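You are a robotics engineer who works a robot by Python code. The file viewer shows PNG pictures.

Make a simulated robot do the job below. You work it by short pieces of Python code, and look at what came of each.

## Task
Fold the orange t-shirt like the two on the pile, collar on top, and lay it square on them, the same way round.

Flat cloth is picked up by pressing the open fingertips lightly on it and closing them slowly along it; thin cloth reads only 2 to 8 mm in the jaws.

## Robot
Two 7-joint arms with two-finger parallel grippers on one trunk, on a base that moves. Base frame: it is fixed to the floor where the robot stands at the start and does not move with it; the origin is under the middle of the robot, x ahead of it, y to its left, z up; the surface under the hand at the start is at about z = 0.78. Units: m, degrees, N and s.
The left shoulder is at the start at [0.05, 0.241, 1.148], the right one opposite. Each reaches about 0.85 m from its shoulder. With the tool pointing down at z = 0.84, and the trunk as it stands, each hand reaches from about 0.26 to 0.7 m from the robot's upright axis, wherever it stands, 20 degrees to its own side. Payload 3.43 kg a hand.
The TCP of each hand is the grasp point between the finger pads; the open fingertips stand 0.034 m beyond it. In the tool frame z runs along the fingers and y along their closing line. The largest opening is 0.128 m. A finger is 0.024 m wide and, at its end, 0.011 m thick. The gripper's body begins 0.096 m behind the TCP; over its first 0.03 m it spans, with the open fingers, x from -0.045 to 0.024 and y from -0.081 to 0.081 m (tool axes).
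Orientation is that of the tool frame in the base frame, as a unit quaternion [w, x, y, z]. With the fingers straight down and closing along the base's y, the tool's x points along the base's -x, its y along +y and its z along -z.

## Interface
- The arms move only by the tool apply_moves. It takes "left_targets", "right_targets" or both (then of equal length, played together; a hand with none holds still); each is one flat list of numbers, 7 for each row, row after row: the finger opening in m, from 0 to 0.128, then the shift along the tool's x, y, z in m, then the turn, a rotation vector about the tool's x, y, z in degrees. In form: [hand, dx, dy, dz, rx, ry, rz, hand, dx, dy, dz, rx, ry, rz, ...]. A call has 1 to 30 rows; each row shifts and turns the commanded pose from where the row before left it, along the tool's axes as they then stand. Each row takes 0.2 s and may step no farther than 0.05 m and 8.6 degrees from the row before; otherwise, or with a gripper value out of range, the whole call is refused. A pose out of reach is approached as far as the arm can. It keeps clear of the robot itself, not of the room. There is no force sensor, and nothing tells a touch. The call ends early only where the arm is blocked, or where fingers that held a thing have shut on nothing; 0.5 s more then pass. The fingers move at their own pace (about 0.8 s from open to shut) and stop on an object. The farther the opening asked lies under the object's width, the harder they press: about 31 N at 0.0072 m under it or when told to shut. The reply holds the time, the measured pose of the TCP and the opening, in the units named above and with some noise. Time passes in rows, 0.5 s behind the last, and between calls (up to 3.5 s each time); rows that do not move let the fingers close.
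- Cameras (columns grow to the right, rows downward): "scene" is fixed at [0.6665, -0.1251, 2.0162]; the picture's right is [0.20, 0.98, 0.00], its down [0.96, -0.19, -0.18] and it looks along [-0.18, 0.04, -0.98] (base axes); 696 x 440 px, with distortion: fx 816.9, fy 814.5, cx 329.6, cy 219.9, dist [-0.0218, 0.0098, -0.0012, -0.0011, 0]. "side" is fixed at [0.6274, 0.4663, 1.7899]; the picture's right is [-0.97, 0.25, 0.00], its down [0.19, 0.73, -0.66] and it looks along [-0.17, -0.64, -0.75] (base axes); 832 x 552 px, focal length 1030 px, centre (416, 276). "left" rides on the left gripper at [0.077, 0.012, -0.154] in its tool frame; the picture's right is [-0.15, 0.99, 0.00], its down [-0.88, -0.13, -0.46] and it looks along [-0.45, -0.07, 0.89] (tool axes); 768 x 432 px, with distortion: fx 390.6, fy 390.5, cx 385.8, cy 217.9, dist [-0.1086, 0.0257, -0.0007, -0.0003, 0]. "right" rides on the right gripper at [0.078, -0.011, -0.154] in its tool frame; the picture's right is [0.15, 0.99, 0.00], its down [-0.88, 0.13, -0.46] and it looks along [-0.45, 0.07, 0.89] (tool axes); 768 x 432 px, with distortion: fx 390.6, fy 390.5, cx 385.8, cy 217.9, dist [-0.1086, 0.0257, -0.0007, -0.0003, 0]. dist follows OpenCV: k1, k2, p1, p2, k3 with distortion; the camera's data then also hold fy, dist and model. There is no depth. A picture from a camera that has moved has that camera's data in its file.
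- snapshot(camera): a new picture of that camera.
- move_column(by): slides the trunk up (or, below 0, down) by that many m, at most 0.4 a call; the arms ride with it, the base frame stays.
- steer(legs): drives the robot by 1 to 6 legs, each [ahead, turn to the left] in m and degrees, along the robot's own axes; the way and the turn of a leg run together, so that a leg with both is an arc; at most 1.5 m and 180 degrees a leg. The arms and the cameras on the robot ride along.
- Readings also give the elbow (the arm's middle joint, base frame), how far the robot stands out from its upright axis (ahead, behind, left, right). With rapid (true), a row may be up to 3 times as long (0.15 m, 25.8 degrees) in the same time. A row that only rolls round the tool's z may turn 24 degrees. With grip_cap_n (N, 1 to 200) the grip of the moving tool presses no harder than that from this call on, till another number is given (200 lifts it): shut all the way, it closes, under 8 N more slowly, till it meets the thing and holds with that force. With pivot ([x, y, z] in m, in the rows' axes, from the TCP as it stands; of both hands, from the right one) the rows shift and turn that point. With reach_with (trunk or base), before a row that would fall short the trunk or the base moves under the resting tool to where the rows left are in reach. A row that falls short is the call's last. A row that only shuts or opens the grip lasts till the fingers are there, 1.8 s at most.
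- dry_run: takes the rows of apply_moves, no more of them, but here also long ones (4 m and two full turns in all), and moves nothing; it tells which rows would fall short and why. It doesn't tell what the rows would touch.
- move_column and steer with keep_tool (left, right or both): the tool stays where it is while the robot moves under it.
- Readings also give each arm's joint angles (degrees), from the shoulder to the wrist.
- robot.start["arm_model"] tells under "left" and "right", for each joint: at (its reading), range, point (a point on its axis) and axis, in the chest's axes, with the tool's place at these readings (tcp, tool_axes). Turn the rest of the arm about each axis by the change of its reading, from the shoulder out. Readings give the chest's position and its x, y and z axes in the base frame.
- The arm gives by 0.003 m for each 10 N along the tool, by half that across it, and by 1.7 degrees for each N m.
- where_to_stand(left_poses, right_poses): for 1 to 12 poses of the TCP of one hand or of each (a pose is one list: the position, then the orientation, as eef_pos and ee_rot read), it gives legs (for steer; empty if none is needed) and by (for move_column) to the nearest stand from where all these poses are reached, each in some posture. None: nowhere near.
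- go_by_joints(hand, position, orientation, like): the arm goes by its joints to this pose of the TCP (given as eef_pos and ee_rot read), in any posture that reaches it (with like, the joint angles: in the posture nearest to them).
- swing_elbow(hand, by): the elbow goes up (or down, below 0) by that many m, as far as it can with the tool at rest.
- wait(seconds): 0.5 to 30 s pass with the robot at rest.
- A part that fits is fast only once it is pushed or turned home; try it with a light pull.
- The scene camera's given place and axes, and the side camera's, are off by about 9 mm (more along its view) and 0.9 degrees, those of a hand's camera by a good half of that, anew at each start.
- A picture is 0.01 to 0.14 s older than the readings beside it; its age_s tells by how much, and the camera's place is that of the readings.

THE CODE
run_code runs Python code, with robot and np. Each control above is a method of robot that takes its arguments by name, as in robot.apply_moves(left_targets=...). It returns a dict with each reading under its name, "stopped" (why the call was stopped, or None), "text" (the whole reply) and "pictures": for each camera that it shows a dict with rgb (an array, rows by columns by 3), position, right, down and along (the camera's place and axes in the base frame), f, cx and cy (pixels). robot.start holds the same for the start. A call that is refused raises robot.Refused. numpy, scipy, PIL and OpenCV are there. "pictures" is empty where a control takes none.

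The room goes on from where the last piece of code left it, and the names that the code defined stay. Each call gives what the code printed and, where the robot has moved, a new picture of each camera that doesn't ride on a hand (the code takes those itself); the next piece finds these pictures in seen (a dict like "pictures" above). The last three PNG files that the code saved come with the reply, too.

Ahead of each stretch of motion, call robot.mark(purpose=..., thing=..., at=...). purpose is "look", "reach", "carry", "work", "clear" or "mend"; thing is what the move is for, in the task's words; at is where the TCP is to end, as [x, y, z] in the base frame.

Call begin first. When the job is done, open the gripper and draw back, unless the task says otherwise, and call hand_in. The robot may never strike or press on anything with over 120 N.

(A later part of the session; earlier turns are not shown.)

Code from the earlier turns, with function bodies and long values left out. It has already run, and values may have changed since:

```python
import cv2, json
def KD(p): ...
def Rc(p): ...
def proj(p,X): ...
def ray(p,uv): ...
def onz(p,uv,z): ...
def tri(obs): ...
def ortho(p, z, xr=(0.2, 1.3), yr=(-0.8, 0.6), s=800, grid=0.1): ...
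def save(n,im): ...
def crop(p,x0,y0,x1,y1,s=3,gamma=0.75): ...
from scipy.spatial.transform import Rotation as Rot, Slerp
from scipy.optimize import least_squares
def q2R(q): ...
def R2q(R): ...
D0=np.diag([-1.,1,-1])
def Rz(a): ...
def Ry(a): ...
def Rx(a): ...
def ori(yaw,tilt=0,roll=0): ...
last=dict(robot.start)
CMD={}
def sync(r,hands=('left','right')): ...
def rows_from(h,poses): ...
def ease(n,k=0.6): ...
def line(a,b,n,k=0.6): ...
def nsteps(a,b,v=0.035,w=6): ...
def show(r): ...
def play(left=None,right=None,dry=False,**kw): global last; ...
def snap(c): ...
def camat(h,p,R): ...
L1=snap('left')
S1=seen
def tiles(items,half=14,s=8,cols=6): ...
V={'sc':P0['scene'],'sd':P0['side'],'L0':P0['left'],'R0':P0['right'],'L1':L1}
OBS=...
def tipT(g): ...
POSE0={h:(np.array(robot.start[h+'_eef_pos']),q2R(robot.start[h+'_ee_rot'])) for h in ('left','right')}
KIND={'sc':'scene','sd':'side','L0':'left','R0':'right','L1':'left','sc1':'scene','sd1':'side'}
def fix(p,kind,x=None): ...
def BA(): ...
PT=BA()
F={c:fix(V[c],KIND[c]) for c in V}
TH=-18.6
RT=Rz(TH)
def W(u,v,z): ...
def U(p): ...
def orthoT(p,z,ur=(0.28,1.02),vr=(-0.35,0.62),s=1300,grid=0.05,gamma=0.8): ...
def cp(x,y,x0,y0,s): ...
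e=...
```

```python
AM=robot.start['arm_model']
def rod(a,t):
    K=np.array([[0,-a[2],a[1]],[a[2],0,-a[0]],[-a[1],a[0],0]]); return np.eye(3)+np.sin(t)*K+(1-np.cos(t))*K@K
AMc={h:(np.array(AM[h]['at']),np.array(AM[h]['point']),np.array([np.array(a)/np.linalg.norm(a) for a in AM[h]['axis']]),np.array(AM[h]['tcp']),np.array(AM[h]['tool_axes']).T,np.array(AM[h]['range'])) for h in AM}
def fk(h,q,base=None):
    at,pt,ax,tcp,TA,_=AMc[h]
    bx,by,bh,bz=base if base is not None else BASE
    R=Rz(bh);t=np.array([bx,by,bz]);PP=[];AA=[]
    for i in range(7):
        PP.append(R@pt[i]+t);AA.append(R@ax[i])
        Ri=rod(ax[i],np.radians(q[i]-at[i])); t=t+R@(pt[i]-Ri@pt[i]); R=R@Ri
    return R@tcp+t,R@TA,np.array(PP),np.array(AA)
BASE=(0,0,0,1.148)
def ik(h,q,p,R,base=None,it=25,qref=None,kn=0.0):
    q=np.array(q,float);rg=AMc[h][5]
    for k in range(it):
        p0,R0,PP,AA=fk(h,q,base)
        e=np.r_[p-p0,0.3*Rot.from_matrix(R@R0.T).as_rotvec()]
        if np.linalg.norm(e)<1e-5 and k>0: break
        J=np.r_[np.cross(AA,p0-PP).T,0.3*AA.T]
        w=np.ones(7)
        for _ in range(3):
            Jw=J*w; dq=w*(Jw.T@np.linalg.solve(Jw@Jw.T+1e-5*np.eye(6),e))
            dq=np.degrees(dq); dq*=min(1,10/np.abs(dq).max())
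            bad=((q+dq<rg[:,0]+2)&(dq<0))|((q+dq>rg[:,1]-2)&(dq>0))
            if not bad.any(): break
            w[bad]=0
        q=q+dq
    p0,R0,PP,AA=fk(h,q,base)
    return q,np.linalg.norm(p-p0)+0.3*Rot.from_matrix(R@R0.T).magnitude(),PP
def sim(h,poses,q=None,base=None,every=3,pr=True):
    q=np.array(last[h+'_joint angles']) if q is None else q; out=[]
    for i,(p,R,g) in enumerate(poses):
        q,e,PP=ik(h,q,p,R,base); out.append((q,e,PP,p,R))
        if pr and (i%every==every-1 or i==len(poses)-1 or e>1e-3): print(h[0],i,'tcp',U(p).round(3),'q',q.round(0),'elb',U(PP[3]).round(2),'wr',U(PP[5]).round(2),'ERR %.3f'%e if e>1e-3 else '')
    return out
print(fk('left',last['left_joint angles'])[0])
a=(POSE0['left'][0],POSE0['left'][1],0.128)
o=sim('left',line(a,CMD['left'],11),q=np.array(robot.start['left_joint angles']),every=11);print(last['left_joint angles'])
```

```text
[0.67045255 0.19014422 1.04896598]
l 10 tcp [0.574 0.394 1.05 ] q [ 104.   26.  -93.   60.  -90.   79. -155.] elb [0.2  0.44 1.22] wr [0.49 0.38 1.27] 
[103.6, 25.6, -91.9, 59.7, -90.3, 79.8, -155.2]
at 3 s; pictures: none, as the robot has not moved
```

```python
def dirv(a): return np.array([np.cos(np.radians(a)),np.sin(np.radians(a)),0])
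def oriT(psi,tilt=0,head=0):
    # psi: table-frame heading of tool -x ; tilt: fingers lean toward table-frame heading 'head'
    Rt=Rot.from_rotvec(np.cross(dirv(head),[0,0,1])*np.radians(tilt)).as_matrix()
    return RT@Rt@Rz(psi)@D0
print((oriT(0,20,0)[:,2]@RT).round(2))
def tip(uvz,R,g): return (RT@np.array(uvz,float)-0.034*R[:,2],R,g)
def spline(keys,n,k=0.6):
    # smooth path through key poses, by arc length
    from scipy.interpolate import PchipInterpolator,CubicSpline
    Pk=np.array([a[0] for a in keys]); Rk=Rot.from_matrix([a[1] for a in keys]); G=np.array([a[2] for a in keys])
    d=np.maximum(np.linalg.norm(np.diff(Pk,axis=0),axis=1),(Rk[:-1].inv()*Rk[1:]).magnitude()*0.3)+1e-4
    s=np.r_[0,np.cumsum(d)];s/=s[-1]
    f=PchipInterpolator(s,Pk);sl=Slerp(s,Rk)
    return [(f(t),sl(t).as_matrix(),float(np.interp(t,s,G))) for t in np.clip(ease(n,k),0,1)]
def maxstep(h,tr):
    a=np.array(rows_from(h,tr)).reshape(-1,7); return np.linalg.norm(a[:,1:4],axis=1).max().round(3),np.linalg.norm(a[:,4:],axis=1).max().round(1)
G0=0.042
cL=np.array([0.4654,0.2477,0]);cR=np.array([0.366,-0.1287,0])
dL=dirv(-45);dR=dirv(13.5)
oL=cL+dL*0.016;oR=cR+dR*0.016
gL=oL+dL*G0/2;gR=oR+dR*G0/2
hovL=tip(gL+[0,0,0.825],oriT(45),G0);hovR=tip(gR+[0,0,0.825],oriT(103.5),G0)
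trL=spline([CMD['left'],tip(gL+[0.005,0.02,0.89],oriT(42),0.06),hovL],16)
trR=spline([CMD['right'],tip(gR+[0.015,-0.01,0.89],oriT(92),0.06),hovR],16)
print(maxstep('left',trL),maxstep('right',trR))
a=sim('left',trL);b=sim('right',trR)
r=play(left=trL,right=trR,dry=True)
```

```text
[ 0.34  0.   -0.94]
(np.float64(0.023), np.float64(4.4)) (np.float64(0.023), np.float64(7.2))
l 2 tcp [0.555 0.359 1.037] q [ 104.   25.  -93.   66.  -90.   83. -143.] elb [0.2  0.44 1.22] wr [0.48 0.34 1.26] 
l 5 tcp [0.528 0.309 1.006] q [ 102.   22.  -94.   71.  -88.   86. -126.] elb [0.21 0.43 1.21] wr [0.48 0.3  1.24] 
l 8 tcp [0.505 0.264 0.96 ] q [  99.   18.  -95.   72.  -86.   87. -111.] elb [0.23 0.41 1.19] wr [0.49 0.26 1.2 ] 
l 11 tcp [0.495 0.236 0.911] q [  94.   14.  -97.   69.  -84.   86. -101.] elb [0.24 0.4  1.17] wr [0.49 0.24 1.15] 
l 14 tcp [0.492 0.223 0.868] q [ 90.  13. -99.  70. -87.  82. -97.] elb [0.24 0.39 1.15] wr [0.49 0.22 1.1 ] 
l 15 tcp [0.492 0.222 0.859] q [ 89.  13. -99.  69. -87.  81. -97.] elb [0.25 0.39 1.14] wr [0.49 0.22 1.1 ] 
r 0 tcp [ 0.551 -0.241  1.038] q [ 91. -20.  68.  92.  88. 113. 104.] elb [ 0.38 -0.04  1.16] wr [ 0.56 -0.25  1.27] ERR 0.011
r 1 tcp [ 0.542 -0.233  1.037] q [ 91. -20.  69.  92.  88. 113. 100.] elb [ 0.38 -0.04  1.16] wr [ 0.56 -0.25  1.27] ERR 0.025
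r 2 tcp [ 0.531 -0.223  1.035] q [ 92. -20.  70.  92.  87. 113.  95.] elb [ 0.38 -0.04  1.17] wr [ 0.56 -0.25  1.27] ERR 0.043
r 3 tcp [ 0.519 -0.212  1.031] q [ 93. -20.  71.  93.  86. 113.  89.] elb [ 0.38 -0.04  1.17] wr [ 0.56 -0.26  1.27] ERR 0.063
r 4 tcp [ 0.505 -0.201  1.026] q [ 93. -20.  73.  94.  85. 113.  82.] elb [ 0.38 -0.04  1.17] wr [ 0.55 -0.26  1.26] ERR 0.084
r 5 tcp [ 0.492 -0.189  1.018] q [ 93. -20.  74.  95.  85. 113.  75.] elb [ 0.38 -0.04  1.17] wr [ 0.55 -0.27  1.25] ERR 0.106
r 6 tcp [ 0.478 -0.177  1.007] q [ 92. -20.  76.  96.  85. 113.  66.] elb [ 0.38 -0.04  1.17] wr [ 0.55 -0.27  1.24] ERR 0.128
r 7 tcp [ 0.465 -0.167  0.994] q [ 91. -20.  77.  99.  86. 113.  57.] elb [ 0.38 -0.04  1.16] wr [ 0.54 -0.28  1.23] ERR 0.149
r 8 tcp [ 0.452 -0.156  0.98 ] q [ 90. -20.  78. 101.  87. 113.  48.] elb [ 0.38 -0.04  1.15] wr [ 0.53 -0.29  1.21] ERR 0.168
r 9 tcp [ 0.441 -0.148  0.964] q [ 88. -20.  79. 104.  88. 113.  38.] elb [ 0.38 -0.04  1.14] wr [ 0.52 -0.3   1.2 ] ERR 0.184
r 10 tcp [ 0.43  -0.14   0.948] q [ 86. -20.  80. 106.  90. 113.  29.] elb [ 0.38 -0.04  1.13] wr [ 0.51 -0.3   1.18] ERR 0.199
r 11 tcp [ 0.422 -0.133  0.933] q [ 84. -20.  82. 109.  92. 113.  21.] elb [ 0.38 -0.04  1.12] wr [ 0.5  -0.31  1.16] ERR 0.210
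r 12 tcp [ 0.414 -0.128  0.917] q [ 82. -20.  83. 111.  94. 113.  14.] elb [ 0.38 -0.04  1.11] wr [ 0.49 -0.31  1.14] ERR 0.220
r 13 tcp [ 0.409 -0.124  0.895] q [ 79. -20.  84. 111.  98. 113.  10.] elb [ 0.38 -0.04  1.09] wr [ 0.49 -0.32  1.12] ERR 0.227
r 14 tcp [ 0.405 -0.122  0.874] q [ 75. -20.  84. 111. 102. 113.   8.] elb [ 0.37 -0.04  1.07] wr [ 0.49 -0.32  1.1 ] ERR 0.231
r 15 tcp [ 0.402 -0.12   0.859] q [ 72. -20.  83. 109. 105. 113.   7.] elb [ 0.37 -0.04  1.06] wr [ 0.49 -0.31  1.08] ERR 0.234
right hand would fall short: row 1, 2, 3, 4, 5, 6, 7, 8, 9, 10, 11, 12, 13, 14, 15 (row 1: the arm would meet the robot's body; short by 0.008 m and 2.0 degrees; another posture of the arm reaches the last pose; with reach_with the robot looks for a place from which the rows are in reach)
at 3 s; pictures: scene, side
```

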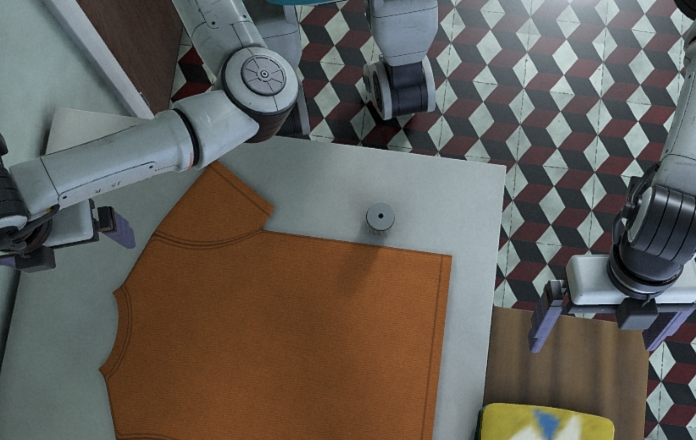

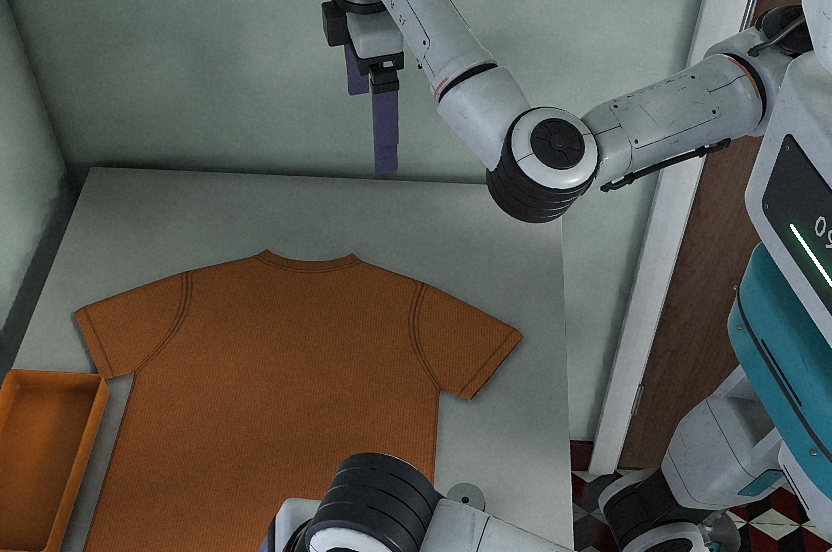

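```python
def family(h,p,R,base=None,seeds=60):
    rng=np.random.default_rng(0);rg=AMc[h][5];S=[]
    for i in range(seeds):
        q0=rg[:,0]+(rg[:,1]-rg[:,0])*rng.uniform(0.1,0.9,7)
        q,e,PP=ik(h,q0,p,R,base,it=60)
        if e<1e-3: S.append((q,U(PP[3]),U(PP[5])))
    S.sort(key=lambda s:s[1][1]); return S
for q,e,w in family('right',hovR[0],hovR[1],seeds=80): print(q.round(0),e.round(2))
```

```text
[  72.   63.  -81.  129. -101.   90.  161.] [ 0.35 -0.42  1.1 ]
[  65.   62.  -73.  129. -102.   93.  160.] [ 0.35 -0.42  1.08]
[  64.   62.  -72.  129. -103.   94.  160.] [ 0.35 -0.42  1.08]
[ 85.  63. -96. 129. -98.  83. 162.] [ 0.36 -0.42  1.13]
[ 56.  60. -63. 129.  75. -97. -21.] [ 0.34 -0.41  1.06]
[ 101.   61. -114.  129.   85.  -76.  -17.] [ 0.36 -0.41  1.17]
[ 102.   61. -115.  129.   85.  -75.  -17.] [ 0.36 -0.41  1.17]
[  41.   55.  -46.  129. -110.  107.  156.] [ 0.33 -0.4   1.01]
[ 111.   58. -126.  129.   88.  -69.  -17.] [ 0.37 -0.4   1.2 ]
[  39.   53.  -43.  129.   69. -109.  -25.] [ 0.33 -0.4   1.01]
[  38.   53.  -42.  129. -111.  110.  155.] [ 0.33 -0.4   1.  ]
[  37.   52.  -40.  129. -112.  111.  155.] [ 0.33 -0.39  1.  ]
[  37.   52.  -40.  129.   68. -111.  -25.] [ 0.33 -0.39  1.  ]
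[-63. 125.  47. 129. -91.  65. 164.] [ 0.37 -0.39  1.22]
[-63. 125.  47. 129. -91.  65. 164.] [ 0.37 -0.39  1.22]
[-62. 125.  46. 129. -90.  65. 164.] [ 0.37 -0.39  1.22]
[  35.   50.  -38.  129.   67. -113.  -26.] [ 0.32 -0.39  0.99]
[-60. 127.  43. 129.  91. -62. -16.] [ 0.37 -0.38  1.23]
[-58. 128.  40. 129.  91. -60. -16.] [ 0.37 -0.38  1.24]
[ 123.   52. -140.  129.  -89.   60.  164.] [ 0.37 -0.38  1.24]
[ 125.   50. -143.  129.  -87.   58.  163.] [ 0.37 -0.37  1.25]
[ 125.   50. -143.  129.   93.  -58.  -17.] [ 0.37 -0.37  1.25]
[-52. 133.  34. 129.  94. -55. -17.] [ 0.37 -0.36  1.27]
[-52. 133.  33. 129. -86.  54. 163.] [ 0.37 -0.36  1.27]
[-51. 134.  32. 129. -85.  53. 163.] [ 0.37 -0.36  1.27]
[-51. 134.  31. 129.  95. -52. -17.] [ 0.37 -0.36  1.28]
[-50. 135.  30. 129. -84.  51. 163.] [ 0.37 -0.35  1.28]
[-49. 136.  29. 129.  96. -50. -17.] [ 0.37 -0.35  1.29]
[-49. 136.  29. 129.  96. -50. -17.] [ 0.37 -0.35  1.29]
[-49. 137.  28. 129. -83.  50. 163.] [ 0.37 -0.35  1.29]
[-49. 137.  28. 129.  97. -50. -17.] [ 0.37 -0.35  1.29]
[-48. 137.  28. 129. -83.  49. 162.] [ 0.37 -0.35  1.29]
[-45. 142.  23. 129. 100. -44. -19.] [ 0.36 -0.33  1.31]
[-44. 144.  21. 129. -78.  41. 161.] [ 0.36 -0.32  1.32]
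[-44. 144.  21. 129. 102. -41. -19.] [ 0.36 -0.32  1.32]
at 3 s; pictures: none, as the robot has not moved
```

```python
def swivel(h,q,p,R,base=None,step=4,n=60):
    # walk along the self-motion in both directions
    out=[]
    for sg in (-1,1):
        qq=np.array(q,float);prev=None;seq=[]
        for k in range(n):
            p0,R0,PP,AA=fk(h,qq,base);J=np.r_[np.cross(AA,p0-PP).T,AA.T]
            nv=np.linalg.svd(J)[2][-1]
            if prev is None: nv*=np.sign(nv[2])*sg
            elif nv@prev<0: nv=-nv
            prev=nv; q2=qq+nv*step; rg=AMc[h][5]
            if ((q2<rg[:,0]+2)|(q2>rg[:,1]-2)).any(): break
            qq,e,PP=ik(h,q2,p,R,base)
            if e>1e-3: break
            seq.append((qq,PP))
        out+= seq[::-1] if sg<0 else seq
    return out
qR=np.array(last['right_joint angles'])
for qq,PP in swivel('right',qR,CMD['right'][0],CMD['right'][1])[::3]: print(qq.round(0),U(PP[3]).round(2))
for t in (10,15,20,25,30):
    ps=tip(gR+[0,0,0.785],oriT(103.5,t,103.5),G0)
    S=[s for s in family('right',ps[0],ps[1],seeds=80) if s[0][2]>0 and s[0][0]>0 and s[0][5]>0]
    print(t,[(q.round(0).tolist(),e.round(2).tolist()) for q,e,w in (S[:1]+S[-1:])])
```

```text
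[ 92. -20.  69.  92.  87. 111. 107.] [ 0.38 -0.03  1.16]
10 []
15 []
20 [([3.0, 33.0, 2.0, 125.0, -120.0, 112.0, 124.0], [0.21, -0.36, 0.89]), ([3.0, 33.0, 2.0, 125.0, -120.0, 112.0, 124.0], [0.21, -0.36, 0.89])]
25 [([1.0, 31.0, 7.0, 123.0, -117.0, 112.0, 120.0], [0.2, -0.36, 0.88]), ([112.0, -20.0, 140.0, 123.0, 94.0, 69.0, 0.0], [0.36, -0.03, 1.25])]
code14:25: RuntimeWarning: divide by zero encountered in scalar divide
  dq=np.degrees(dq); dq*=min(1,10/np.abs(dq).max())
30 [([115.0, -9.0, 145.0, 121.0, 88.0, 65.0, -2.0], [0.38, -0.08, 1.26]), ([106.0, -20.0, 134.0, 121.0, 96.0, 80.0, -2.0], [0.37, -0.03, 1.21])]
at 3 s; pictures: none, as the robot has not moved
```

```python
def drive(st,legs,n=20):
    u,v,h=st;out=[]
    for d,a in legs:
        for i in range(n):
            h+=a/n/2;u+=d/n*np.cos(np.radians(h));v+=d/n*np.sin(np.radians(h));h+=a/n/2;out.append((u,v,h))
    return np.array(out)
def baseT(r):
    x,y,h=r['robot x, y, heading'];p=U([x,y,0]);return (p[0],p[1],h-TH)
def mkbase(u,v,h,z=1.148):
    p=W(u,v,0);return (p[0],p[1],h+TH,z)
def clear(path):
    m=-9
    for u,v,h in path:
        for x,y in [(0.11,-0.21),(0.11,0.21),(0.135,-0.13),(0.135,0.13)]:
            m=max(m,u+x*np.cos(np.radians(h))-y*np.sin(np.radians(h)))
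    return m
st=baseT(last);print(st)
for d1 in (0.02,0.04,0.06):
    o=least_squares(lambda x:(drive(st,[(d1,x[0]),(x[1],x[2])])[-1]-[0.15,0.135,6])*[1,1,0.01],[50,0.18,-60])
    lg=[(d1,o.x[0]),(o.x[1],o.x[2])];print(np.round(lg,3),clear(drive(st,lg)))
B1=mkbase(0.15,0.135,6)
for t in (18,22,26):
    ps=tip([0.812,0.213,0.781],oriT(135,t,-45),G0)
    q,e,PP=ik('left',[90,15,-95,50,-90,70,-20],ps[0],ps[1],B1,it=80);print('L',t,q.round(0),round(e,4),U(PP[3]).round(2))
for t in (22,26,30):
    ps=tip([0.908,-0.107,0.781],oriT(31.5,t,31.5),G0)
    q,e,PP=ik('right',[90,15,-95,50,-90,70,150],ps[0],ps[1],B1,it=80);print('R',t,q.round(0),round(e,4),U(PP[3]).round(2))
```

```text
(np.float64(-0.00018499892305960506), np.float64(-0.0016449241315230276), 18.6)
[[ 2.000e-02  5.881e+01]
 [ 1.960e-01 -7.141e+01]] 0.29784915606454987
[[ 4.000e-02  5.762e+01]
 [ 1.760e-01 -7.022e+01]] 0.2978491560997736
[[ 6.0000e-02  5.6426e+01]
 [ 1.5500e-01 -6.9026e+01]] 0.30029790659628997
L 18 [ 80.  -1. -93.  31. -87.  63. -21.] 0.0 [0.48 0.39 1.09]
L 22 [ 79.   5. -93.  41. -88.  58. -17.] 0.0 [0.48 0.42 1.09]
L 26 [ 78.   9. -92.  48. -90.  54. -14.] 0.0 [0.47 0.44 1.08]
R 22 [ 78.  17. -86.  11. -79.  61. 144.] 0.0 [ 0.53 -0.14  1.09]
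R 26 [ 77.  27. -87.  30. -81.  55. 153.] 0.0 [ 0.51 -0.2   1.09]
R 30 [ 76.  33. -87.  39. -82.  50. 155.] 0.0 [ 0.5  -0.22  1.08]
at 3 s; pictures: none, as the robot has not moved
```

```python
o=least_squares(lambda x:(drive(st,[(0.04,x[0]),(x[1],x[2])])[-1]-[0.145,0.135,6])*[1,1,0.01],[50,0.18,-60])
lg=[[0.04,float(o.x[0])],[float(o.x[1]),float(o.x[2])]];print(lg)
Bn=mkbase(0.145,0.135,6)
at=Rz(Bn[2])@CMD['left'][0]+[Bn[0],Bn[1],0]
robot.mark(purpose="reach",thing="far side of the orange t-shirt",at=at.tolist())
r=robot.steer(legs=lg);last=r;print(r['text']);sync(r)
def setbase():
    global BASE
    x,y,h=last['robot x, y, heading'];BASE=(x,y,h,last['chest position'][2])
setbase();print(baseT(r))
L2=snap('left');R2=snap('right')
save('l.png',crop(L2,0,0,768,432,1.6,0.9));save('r.png',crop(R2,0,0,768,432,1.6,0.9))
```

```text
[[0.04, 59.51733502838654], [0.17246699135519308, -72.11733502848138]]
t: 12.3
left_eef_pos: [0.7644, 0.373, 1.0494]
left_ee_rot: [0.189, 0.011, 0.982, -0.003]
left_finger_gap: 0.128
left_joint angles: [103.7, 25.7, -91.9, 60.0, -90.4, 79.8, -155.0]
left_elbow: [0.403, 0.488, 1.215]
right_eef_pos: [0.6376, -0.2546, 1.0382]
right_ee_rot: [0.0, -0.076, 0.997, 0.0]
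right_finger_gap: 0.128
right_joint angles: [90.1, -19.6, 66.9, 91.9, 89.1, 113.1, 107.4]
right_elbow: [0.498, -0.016, 1.156]
trunk travel left (down, up): [-0.319, 0.082]
robot x, y, heading: [0.1311, 0.0825, 8.6]
stands out: [0.7, 0.28, 0.42, 0.49]
chest position: [0.1306, 0.0846, 1.148]
chest axes: [[0.9886, 0.1503, 0.0], [-0.1503, 0.9886, 0.0], [0.0, 0.0, 1.0]]
stopped in leg 2: the robot was blocked (the scanner: something stands in the base's way); the commanded pose is now the measured one
(np.float64(0.0979382955351659), np.float64(0.12000645927476779), 27.200000000000003)
at 12 s; pictures: scene, side, l.png, r.png
```

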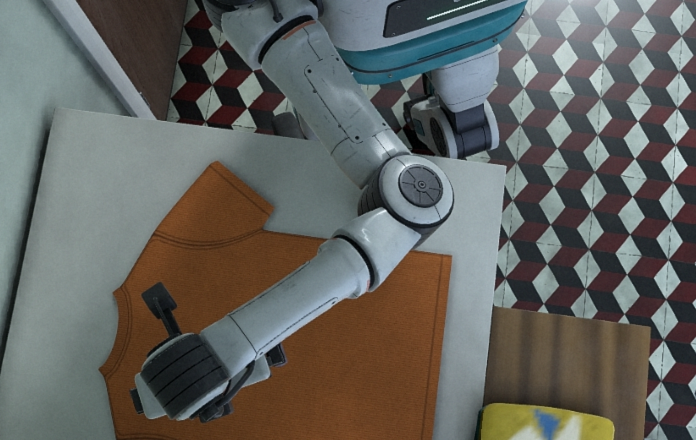

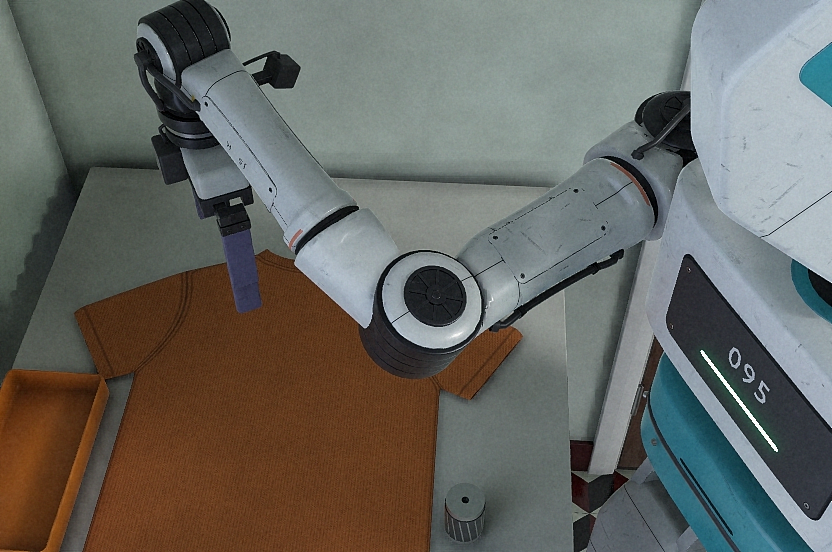

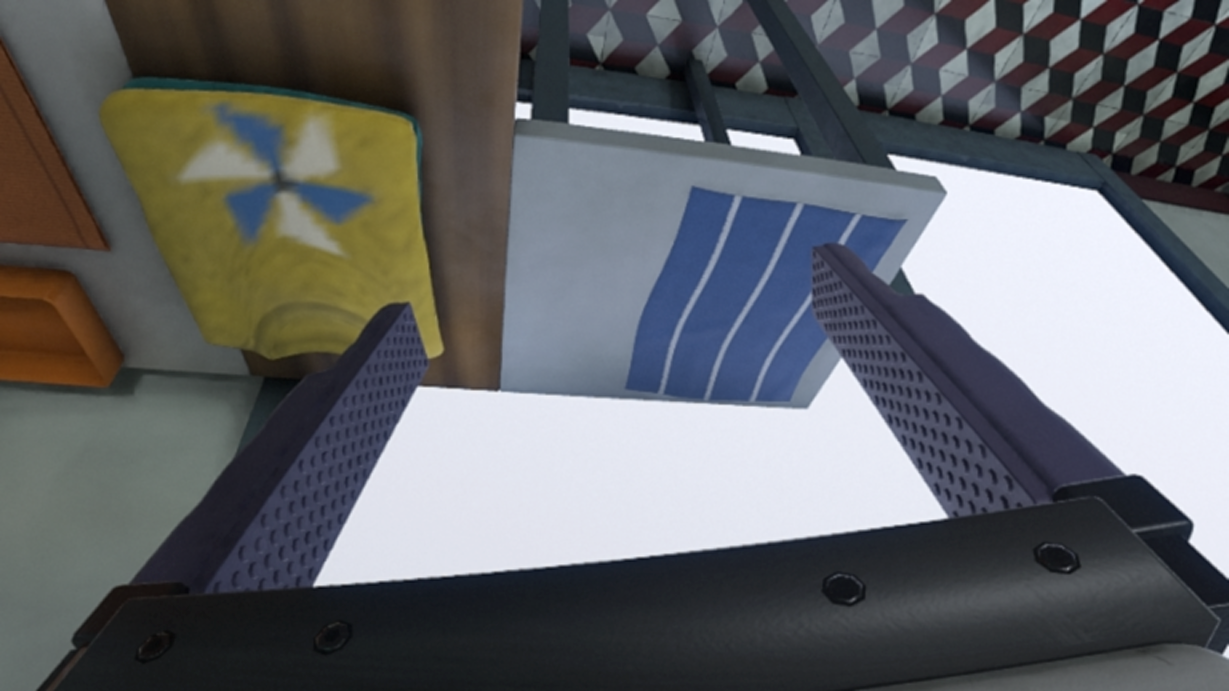

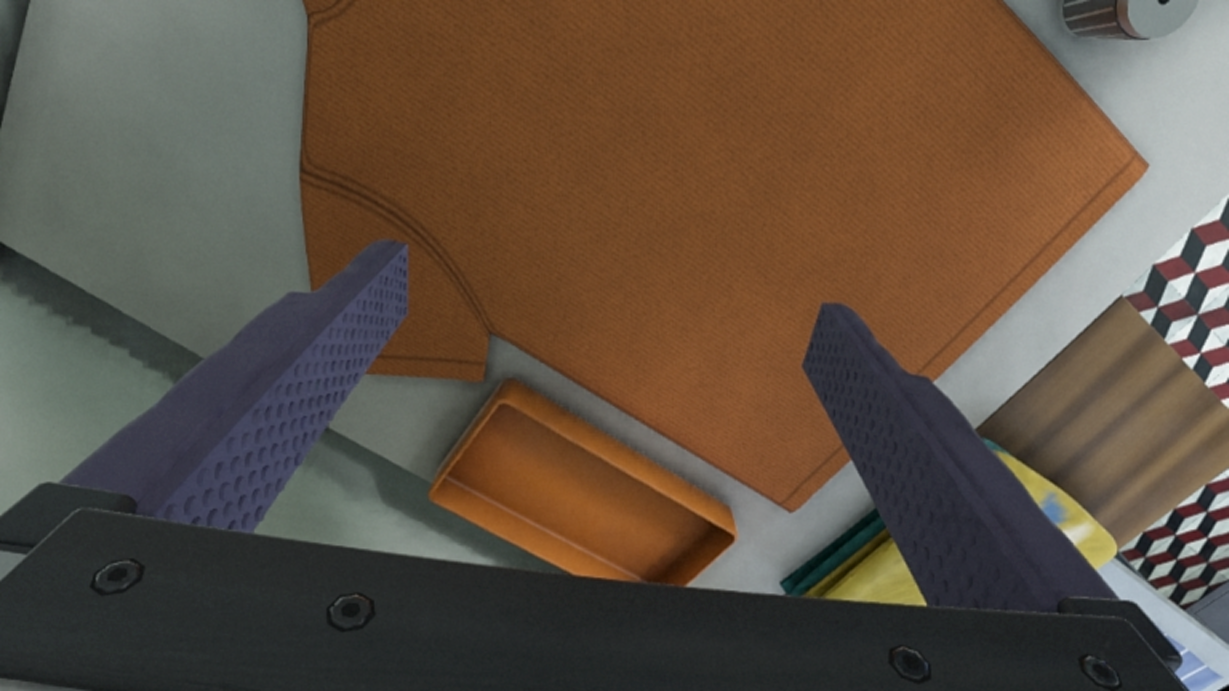

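```python
S2=seen
save('c1.png',crop(S2['scene'],240,0,540,190,4.5,0.7))
save('c2.png',crop(S2['side'],540,330,832,552,4,0.7))
sc=fix(S2['scene'],'scene');sd=fix(S2['side'],'side')
def inrobot(p):
    return Rz(-BASE[2])@(np.asarray(p)-[BASE[0],BASE[1],0])
print('leg in robot frame',inrobot(W(0.339,0.281,0)))
for z in (0.05,0.15,0.35,0.6,0.75,0.9):
    print(z,[inrobot(p).round(3).tolist() for p in onz(sc,[(275,115),(450,158),(498,148),(365,85),(405,103)],z)])
```

```text
leg in robot frame [0.28799404 0.03300149 0.        ]
0.05 [[-0.16, -0.206, 0.05], [0.09, 0.167, 0.05], [0.105, 0.289, 0.05], [-0.16, 0.033, 0.05], [-0.082, 0.112, 0.05]]
0.15 [[-0.127, -0.21, 0.15], [0.11, 0.144, 0.15], [0.125, 0.26, 0.15], [-0.126, 0.017, 0.15], [-0.052, 0.091, 0.15]]
0.35 [[-0.06, -0.219, 0.35], [0.152, 0.098, 0.35], [0.165, 0.201, 0.35], [-0.059, -0.016, 0.35], [0.007, 0.051, 0.35]]
0.6 [[0.024, -0.229, 0.6], [0.204, 0.04, 0.6], [0.215, 0.128, 0.6], [0.024, -0.056, 0.6], [0.08, 0.0, 0.6]]
0.75 [[0.074, -0.235, 0.75], [0.235, 0.005, 0.75], [0.245, 0.084, 0.75], [0.074, -0.081, 0.75], [0.125, -0.03, 0.75]]
0.9 [[0.124, -0.241, 0.9], [0.266, -0.029, 0.9], [0.274, 0.04, 0.9], [0.125, -0.105, 0.9], [0.169, -0.061, 0.9]]
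at 12 s; pictures: c1.png, c2.png
```

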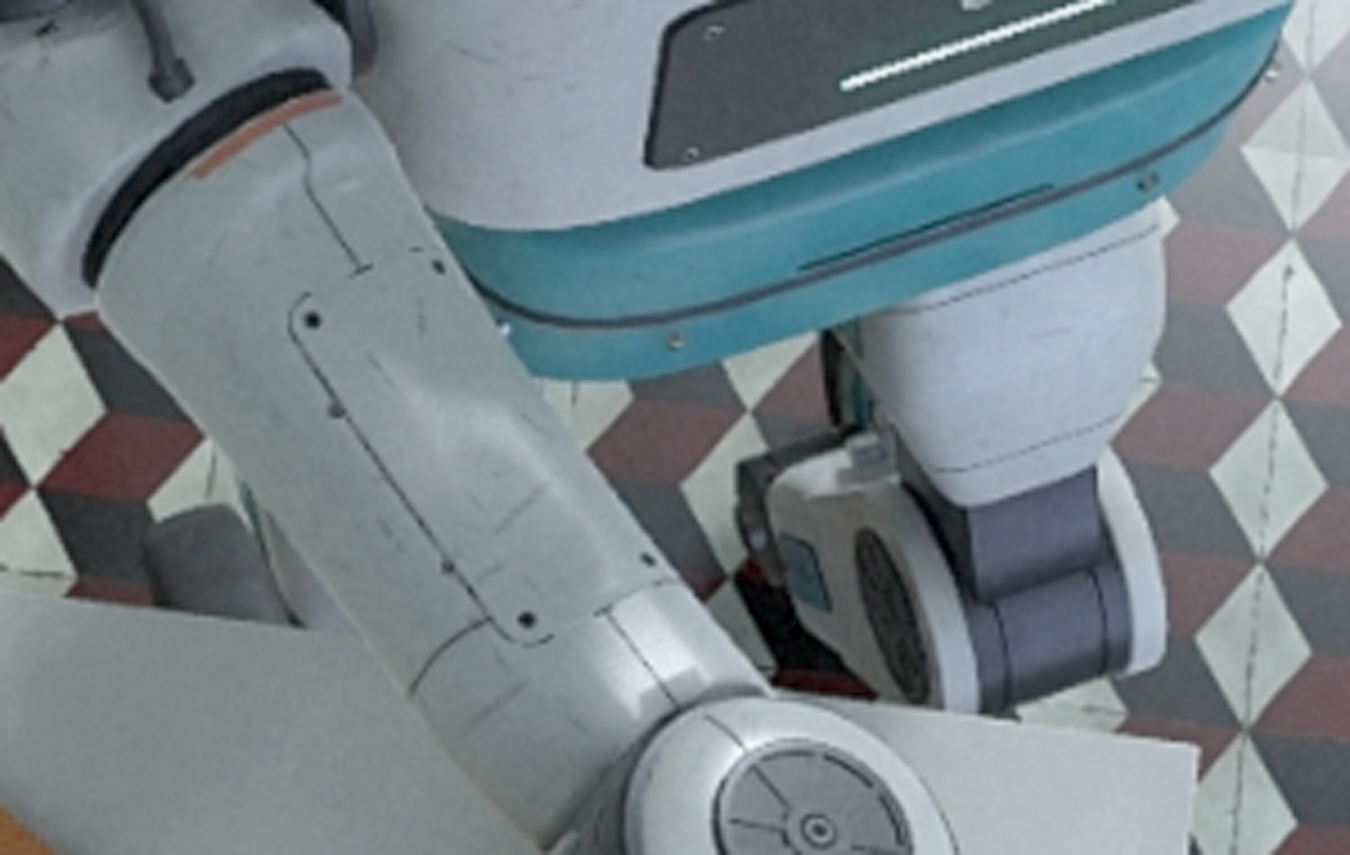

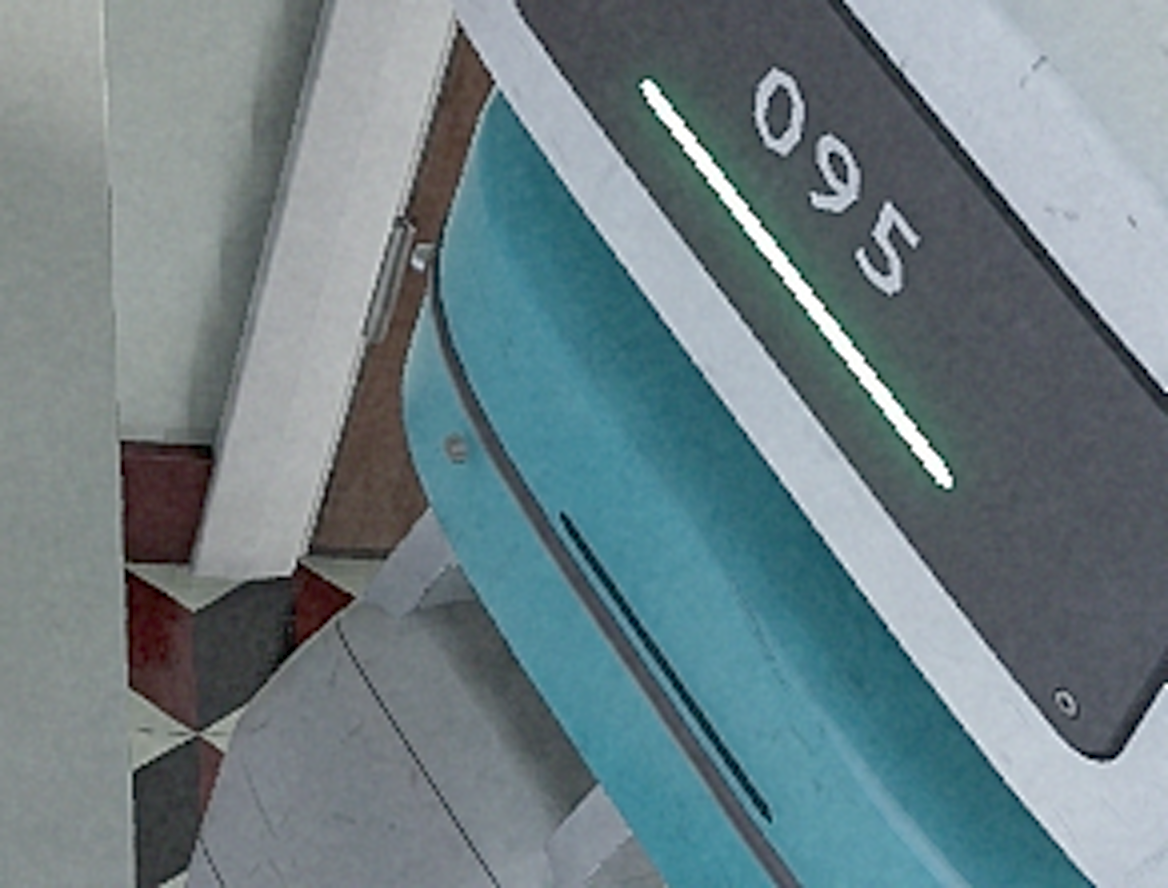

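```python
def mintilt(h,pt,head,base,q4min=22):
    sh=Rz(base[2])@np.array([0.05,0.2411 if h=='left' else -0.2411,0])+[base[0],base[1],base[3]]
    dmax=np.sqrt(0.311**2+0.3006**2+2*0.311*0.3006*np.cos(np.radians(q4min)))
    for t in np.arange(0,70,0.5):
        w=RT@np.array(pt)-0.27*oriT(head,t,head)[:,2]
        if np.linalg.norm(w-sh)<dmax: return t
for z in (1.148,1.08,1.02):
    for hd in (0,4,8,12,16):
        B=mkbase(0.098,0.12,hd,z)
        print(z,hd,'L',[mintilt('left',[0.812,0.215,0.781],a,B) for a in (-45,-35,-25)],'R',[mintilt('right',[0.905,-0.107,0.781],a,B) for a in (31.5,20,10)])
FL2=fix(L2,'left');FR2=fix(R2,'right')
save('o1.png',orthoT(FR2,0.781))
save('o2.png',orthoT(FL2,0.815,ur=(0.62,1.0),vr=(0.25,0.6),s=2600,grid=0.02))
```

```text
1.148 0 L [np.float64(25.0), np.float64(22.0), np.float64(20.5)] R [None, np.float64(48.5), np.float64(43.5)]
1.148 4 L [np.float64(31.0), np.float64(27.0), np.float64(25.0)] R [np.float64(55.5), np.float64(40.5), np.float64(37.0)]
1.148 8 L [np.float64(39.0), np.float64(32.5), np.float64(29.5)] R [np.float64(42.5), np.float64(34.5), np.float64(32.0)]
1.148 12 L [np.float64(51.0), np.float64(39.0), np.float64(35.0)] R [np.float64(35.0), np.float64(29.5), np.float64(27.5)]
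1.148 16 L [None, np.float64(47.5), np.float64(41.0)] R [np.float64(29.5), np.float64(25.0), np.float64(23.5)]
1.08 0 L [np.float64(22.0), np.float64(19.5), np.float64(18.0)] R [np.float64(51.0), np.float64(41.0), np.float64(38.0)]
1.08 4 L [np.float64(27.5), np.float64(24.0), np.float64(22.5)] R [np.float64(42.5), np.float64(35.5), np.float64(33.0)]
1.08 8 L [np.float64(33.0), np.float64(29.0), np.float64(26.5)] R [np.float64(36.0), np.float64(30.5), np.float64(29.0)]
1.08 12 L [np.float64(40.0), np.float64(34.0), np.float64(31.0)] R [np.float64(30.5), np.float64(26.5), np.float64(25.0)]
1.08 16 L [np.float64(49.5), np.float64(40.0), np.float64(36.0)] R [np.float64(25.5), np.float64(22.5), np.float64(21.0)]
1.02 0 L [np.float64(21.5), np.float64(19.0), np.float64(18.0)] R [np.float64(46.0), np.float64(39.0), np.float64(36.5)]
1.02 4 L [np.float64(26.5), np.float64(23.5), np.float64(22.0)] R [np.float64(39.5), np.float64(34.0), np.float64(32.0)]
1.02 8 L [np.float64(32.0), np.float64(28.0), np.float64(26.0)] R [np.float64(34.0), np.float64(30.0), np.float64(28.0)]
1.02 12 L [np.float64(38.0), np.float64(32.5), np.float64(30.0)] R [np.float64(29.5), np.float64(25.5), np.float64(24.0)]
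1.02 16 L [np.float64(45.0), np.float64(38.0), np.float64(34.5)] R [np.float64(25.0), np.float64(22.0), np.float64(20.5)]
at 12 s; pictures: o1.png, o2.png
```

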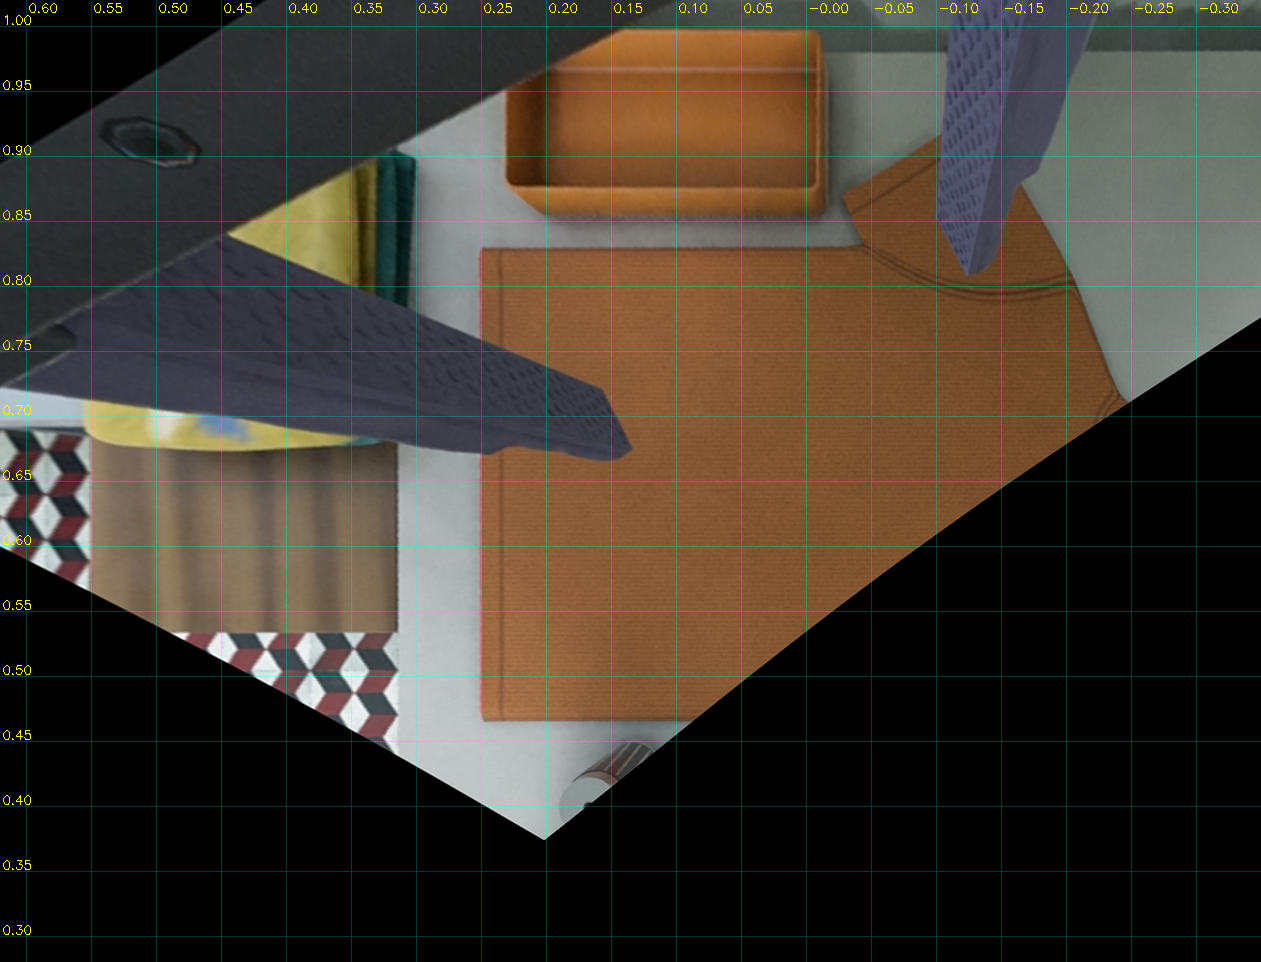

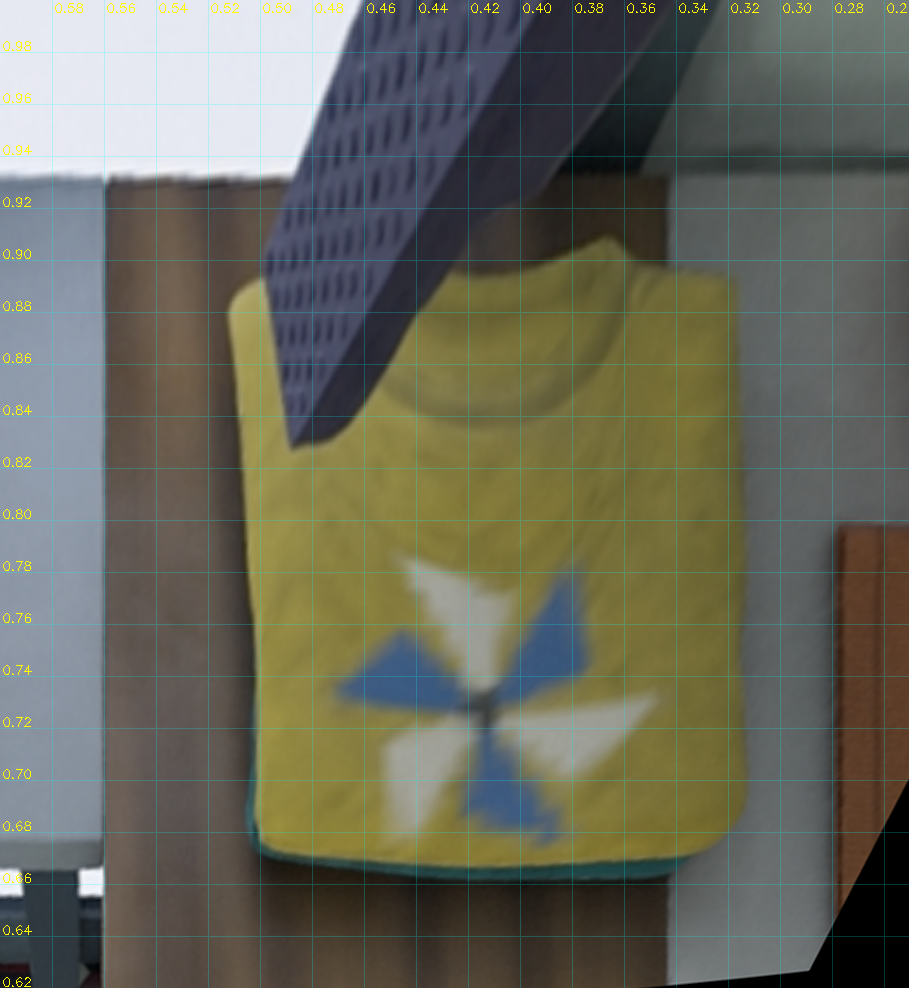

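```python
Bn=mkbase(0.098,0.12,8)
at=Rz(Bn[2])@inrobot(CMD['left'][0])+[Bn[0],Bn[1],0]
robot.mark(purpose="reach",thing="far side of the orange t-shirt",at=at.tolist())
r=robot.steer(legs=[[0.0,-19.2]]);last=r;print(r['text']);sync(r);setbase();print(baseT(r))
L3=snap('left');R3=snap('right')
save('l.png',crop(L3,0,0,768,432,1.6,0.9));save('r.png',crop(R3,0,0,768,432,1.6,0.9))
```

```text
t: 14.1
left_eef_pos: [0.8238, 0.1482, 1.0494]
left_ee_rot: [0.186, 0.175, 0.966, -0.035]
left_finger_gap: 0.128
left_joint angles: [103.7, 25.8, -91.9, 60.2, -90.4, 79.8, -154.9]
left_elbow: [0.521, 0.376, 1.215]
right_eef_pos: [0.4975, -0.4027, 1.0383]
right_ee_rot: [0.0, 0.091, 0.996, 0.0]
right_finger_gap: 0.128
right_joint angles: [90.1, -19.6, 66.9, 92.0, 89.1, 113.1, 107.4]
right_elbow: [0.445, -0.131, 1.156]
trunk travel left (down, up): [-0.319, 0.082]
robot x, y, heading: [0.132, 0.0856, -10.6]
stands out: [0.7, 0.28, 0.42, 0.49]
chest position: [0.1306, 0.0843, 1.148]
chest axes: [[0.983, -0.1836, 0.0], [0.1836, 0.983, 0.0002], [0.0, -0.0002, 1.0]]
(np.float64(0.09780251324535054), np.float64(0.12323160472416576), 8.000000000000002)
at 14 s; pictures: scene, side, l.png, r.png
```

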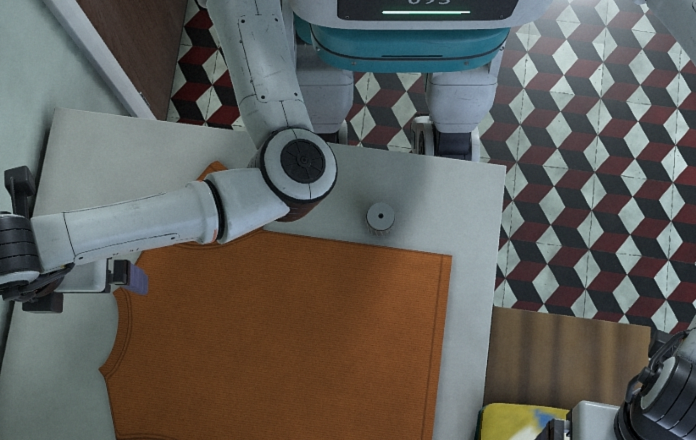

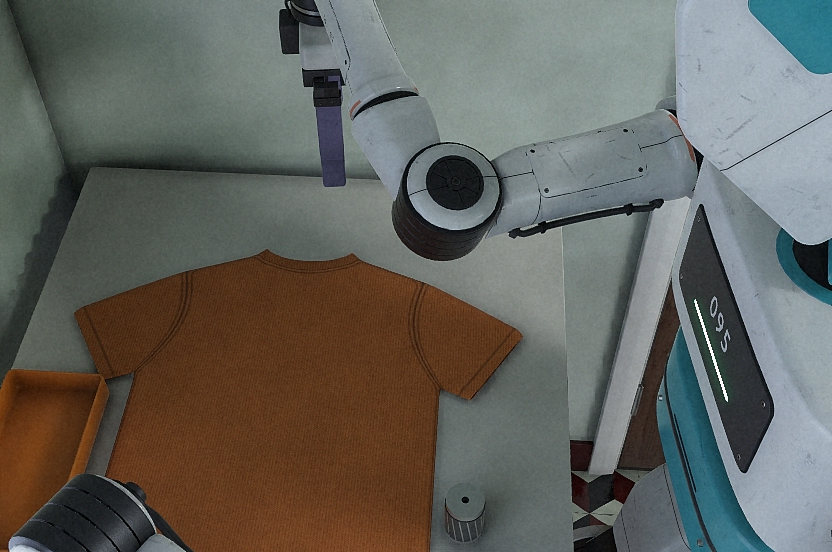

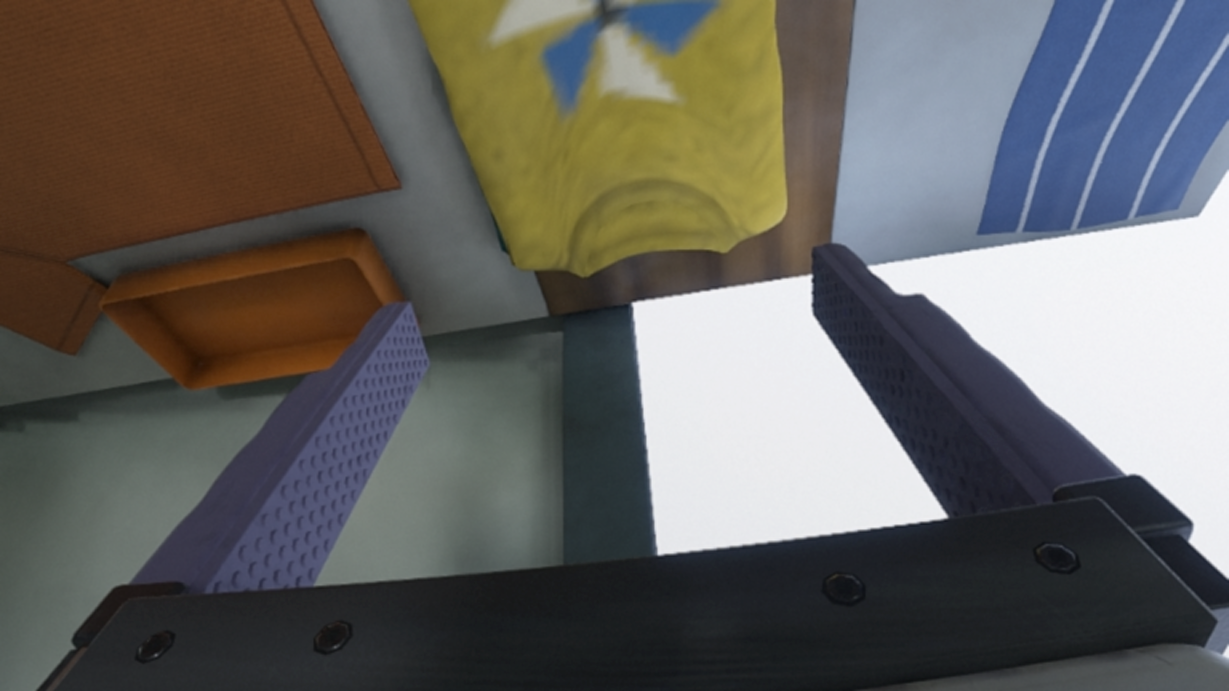

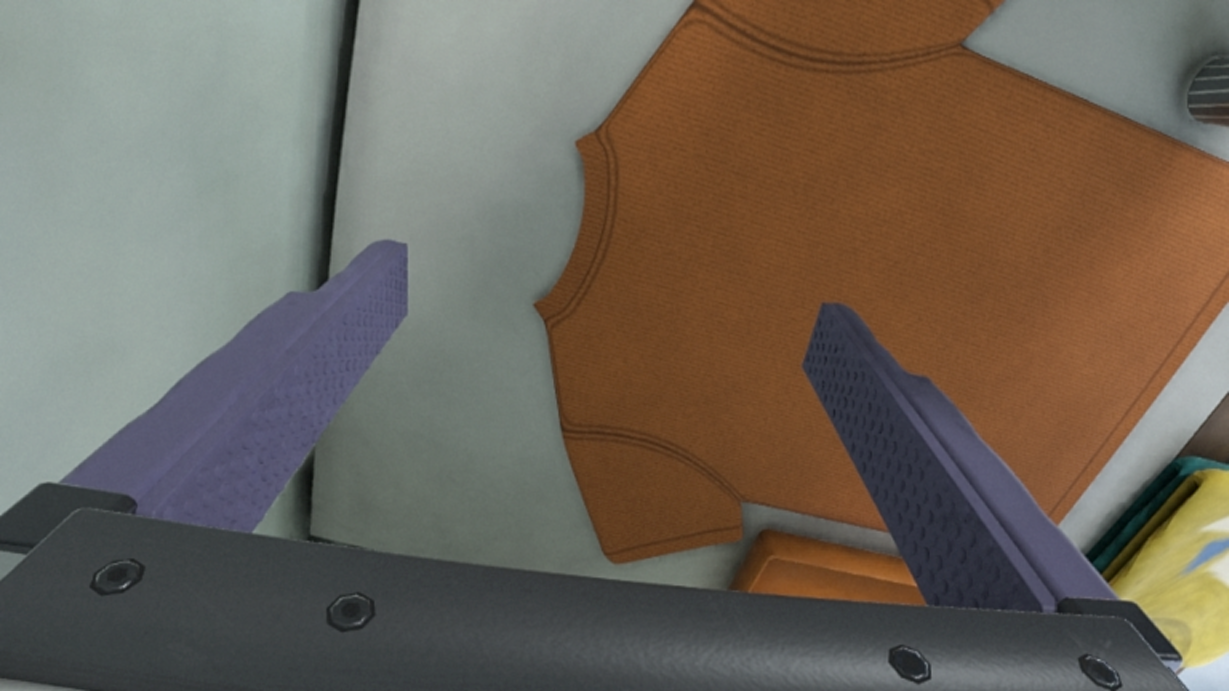

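```python
def setbase():
    global BASE
    c=last['chest position'];ax=last['chest axes'][0];BASE=(c[0],c[1],np.degrees(np.arctan2(ax[1],ax[0])),c[2])
setbase()
V.update(L2=L2,R2=R2,L3=L3,R3=R3);KIND.update(L2='left',R2='right',L3='left',R3='right')
c16=lambda x,y:cp(x,y,0,0,1.6)
NEW={'hemF':{'L1':cp(141,559,230,60,4),'L2':c16(109,250),'R2':c16(791,512),'L3':c16(401,188)},
'hemN':{'R2':c16(1149,165)},'armF':{'R2':c16(492,334),'R3':c16(742,500),'L3':c16(65,262)},
'cufF2':{'R3':c16(613,563),'L3':c16(76,355)},'nckN':{'R3':c16(575,143)},'nckF':{'R3':c16(533,304)},'armN':{'R3':c16(962,45)},
'cufF1':{'R2':c16(485,381),'R3':c16(741,541),'sd':(104.5,379)},
'yNR':{'L1':cp(484,765,230,60,4),'L2':c16(274,359),'L3':c16(584,277)},
'yNL':{'L1':cp(767,753,230,60,4),'L3':c16(727,253)},
'yC':{'L1':cp(628,378,230,60,4),'L2':c16(283,184),'L3':c16(604,10)},
'tabF':{'L1':cp(389,801,230,60,4),'L2':c16(250,375),'L3':c16(549,316)}}
save('t.png',tiles([(V[c],uv,k+' '+c) for k,o in NEW.items() for c,uv in o.items()],half=10,s=9,cols=7))
for k,o in NEW.items(): OBS.setdefault(k,{}).update(o)
PT=BA()
for k in PT: print(k,U(PT[k]).round(4))
```

```text
rms 0.6488831562421703 [-0.00041512  0.00086919]
scene [-1.7  0.8  7. ] [-0.43  0.24  0.5 ]
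side [ -2.9   3.7 -11.4] [ 0.79 -0.28 -0.2 ]
left [ 2.2 -2.3  2.4] [-0.14 -0.25  0.12]
right [ 1.5 -2.4  7.2] [-0.21 -0.07  0.13]
cyl [ 0.4494 -0.0126  0.8385] [0.7 0.7 1.4]
armN [ 0.4258 -0.1894  0.7814] [0.7 0.7 1.4]
cufN1 [ 0.3957 -0.1647  0.7832] [0.7 0.7 1.5]
cufN2 [ 0.3058 -0.2391  0.7826] [1.  2.5 4. ]
nckN [ 0.4792 -0.4273  0.7812] [0.7 0.7 1.8]
nckF [ 0.588  -0.4636  0.7812] [0.9 0.9 1.8]
hemN [0.5192 0.087  0.7807] [0.8 0.9 1.9]
armF [ 0.7735 -0.3066  0.7809] [0.8 0.8 1.4]
cufF2 [ 0.84   -0.4177  0.7808] [1.1 1.2 1.7]
tabNL [0.3957 0.2009 0.7772] [1.  1.5 4.1]
shN [ 0.4005 -0.3521  0.7831] [0.7 0.7 1.6]
shF [ 0.6948 -0.4503  0.7835] [1.2 1.1 1.9]
hemF [ 0.8645 -0.0288  0.7818] [0.9 0.8 1.4]
cufF1 [ 0.8107 -0.3032  0.7859] [1.2 0.9 1.8]
yNR [0.9899 0.0483 0.8026] [2.4 1.6 2.7]
yNL [1.02   0.1526 0.8063] [4.8 1.2 4.9]
yC [0.8227 0.1585 0.8121] [1.2 0.8 1.9]
tabF [ 1.032  -0.0117  0.7773] [3.  2.2 3.1]
cyl [0.43   0.1314 0.8385]
armN [ 0.4639 -0.0437  0.7814]
cufN1 [ 0.4276 -0.0299  0.7832]
cufN2 [ 0.3661 -0.129   0.7826]
nckN [ 0.5905 -0.2521  0.7812]
nckF [ 0.7052 -0.2518  0.7812]
hemN [0.4643 0.248  0.7807]
armF [ 0.8309 -0.0438  0.7809]
cufF2 [ 0.9294 -0.128   0.7808]
tabNL [0.3109 0.3166 0.7772]
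shN [ 0.4919 -0.206   0.7831]
shF [ 0.8022 -0.2052  0.7835]
hemF [0.8286 0.2484 0.7818]
cufF1 [ 0.865  -0.0288  0.7859]
yNR [0.9228 0.3615 0.8026]
yNL [0.918  0.47   0.8063]
yC [0.7292 0.4126 0.8121]
tabF [0.9819 0.3181 0.7773]
at 14 s; pictures: t.png
```

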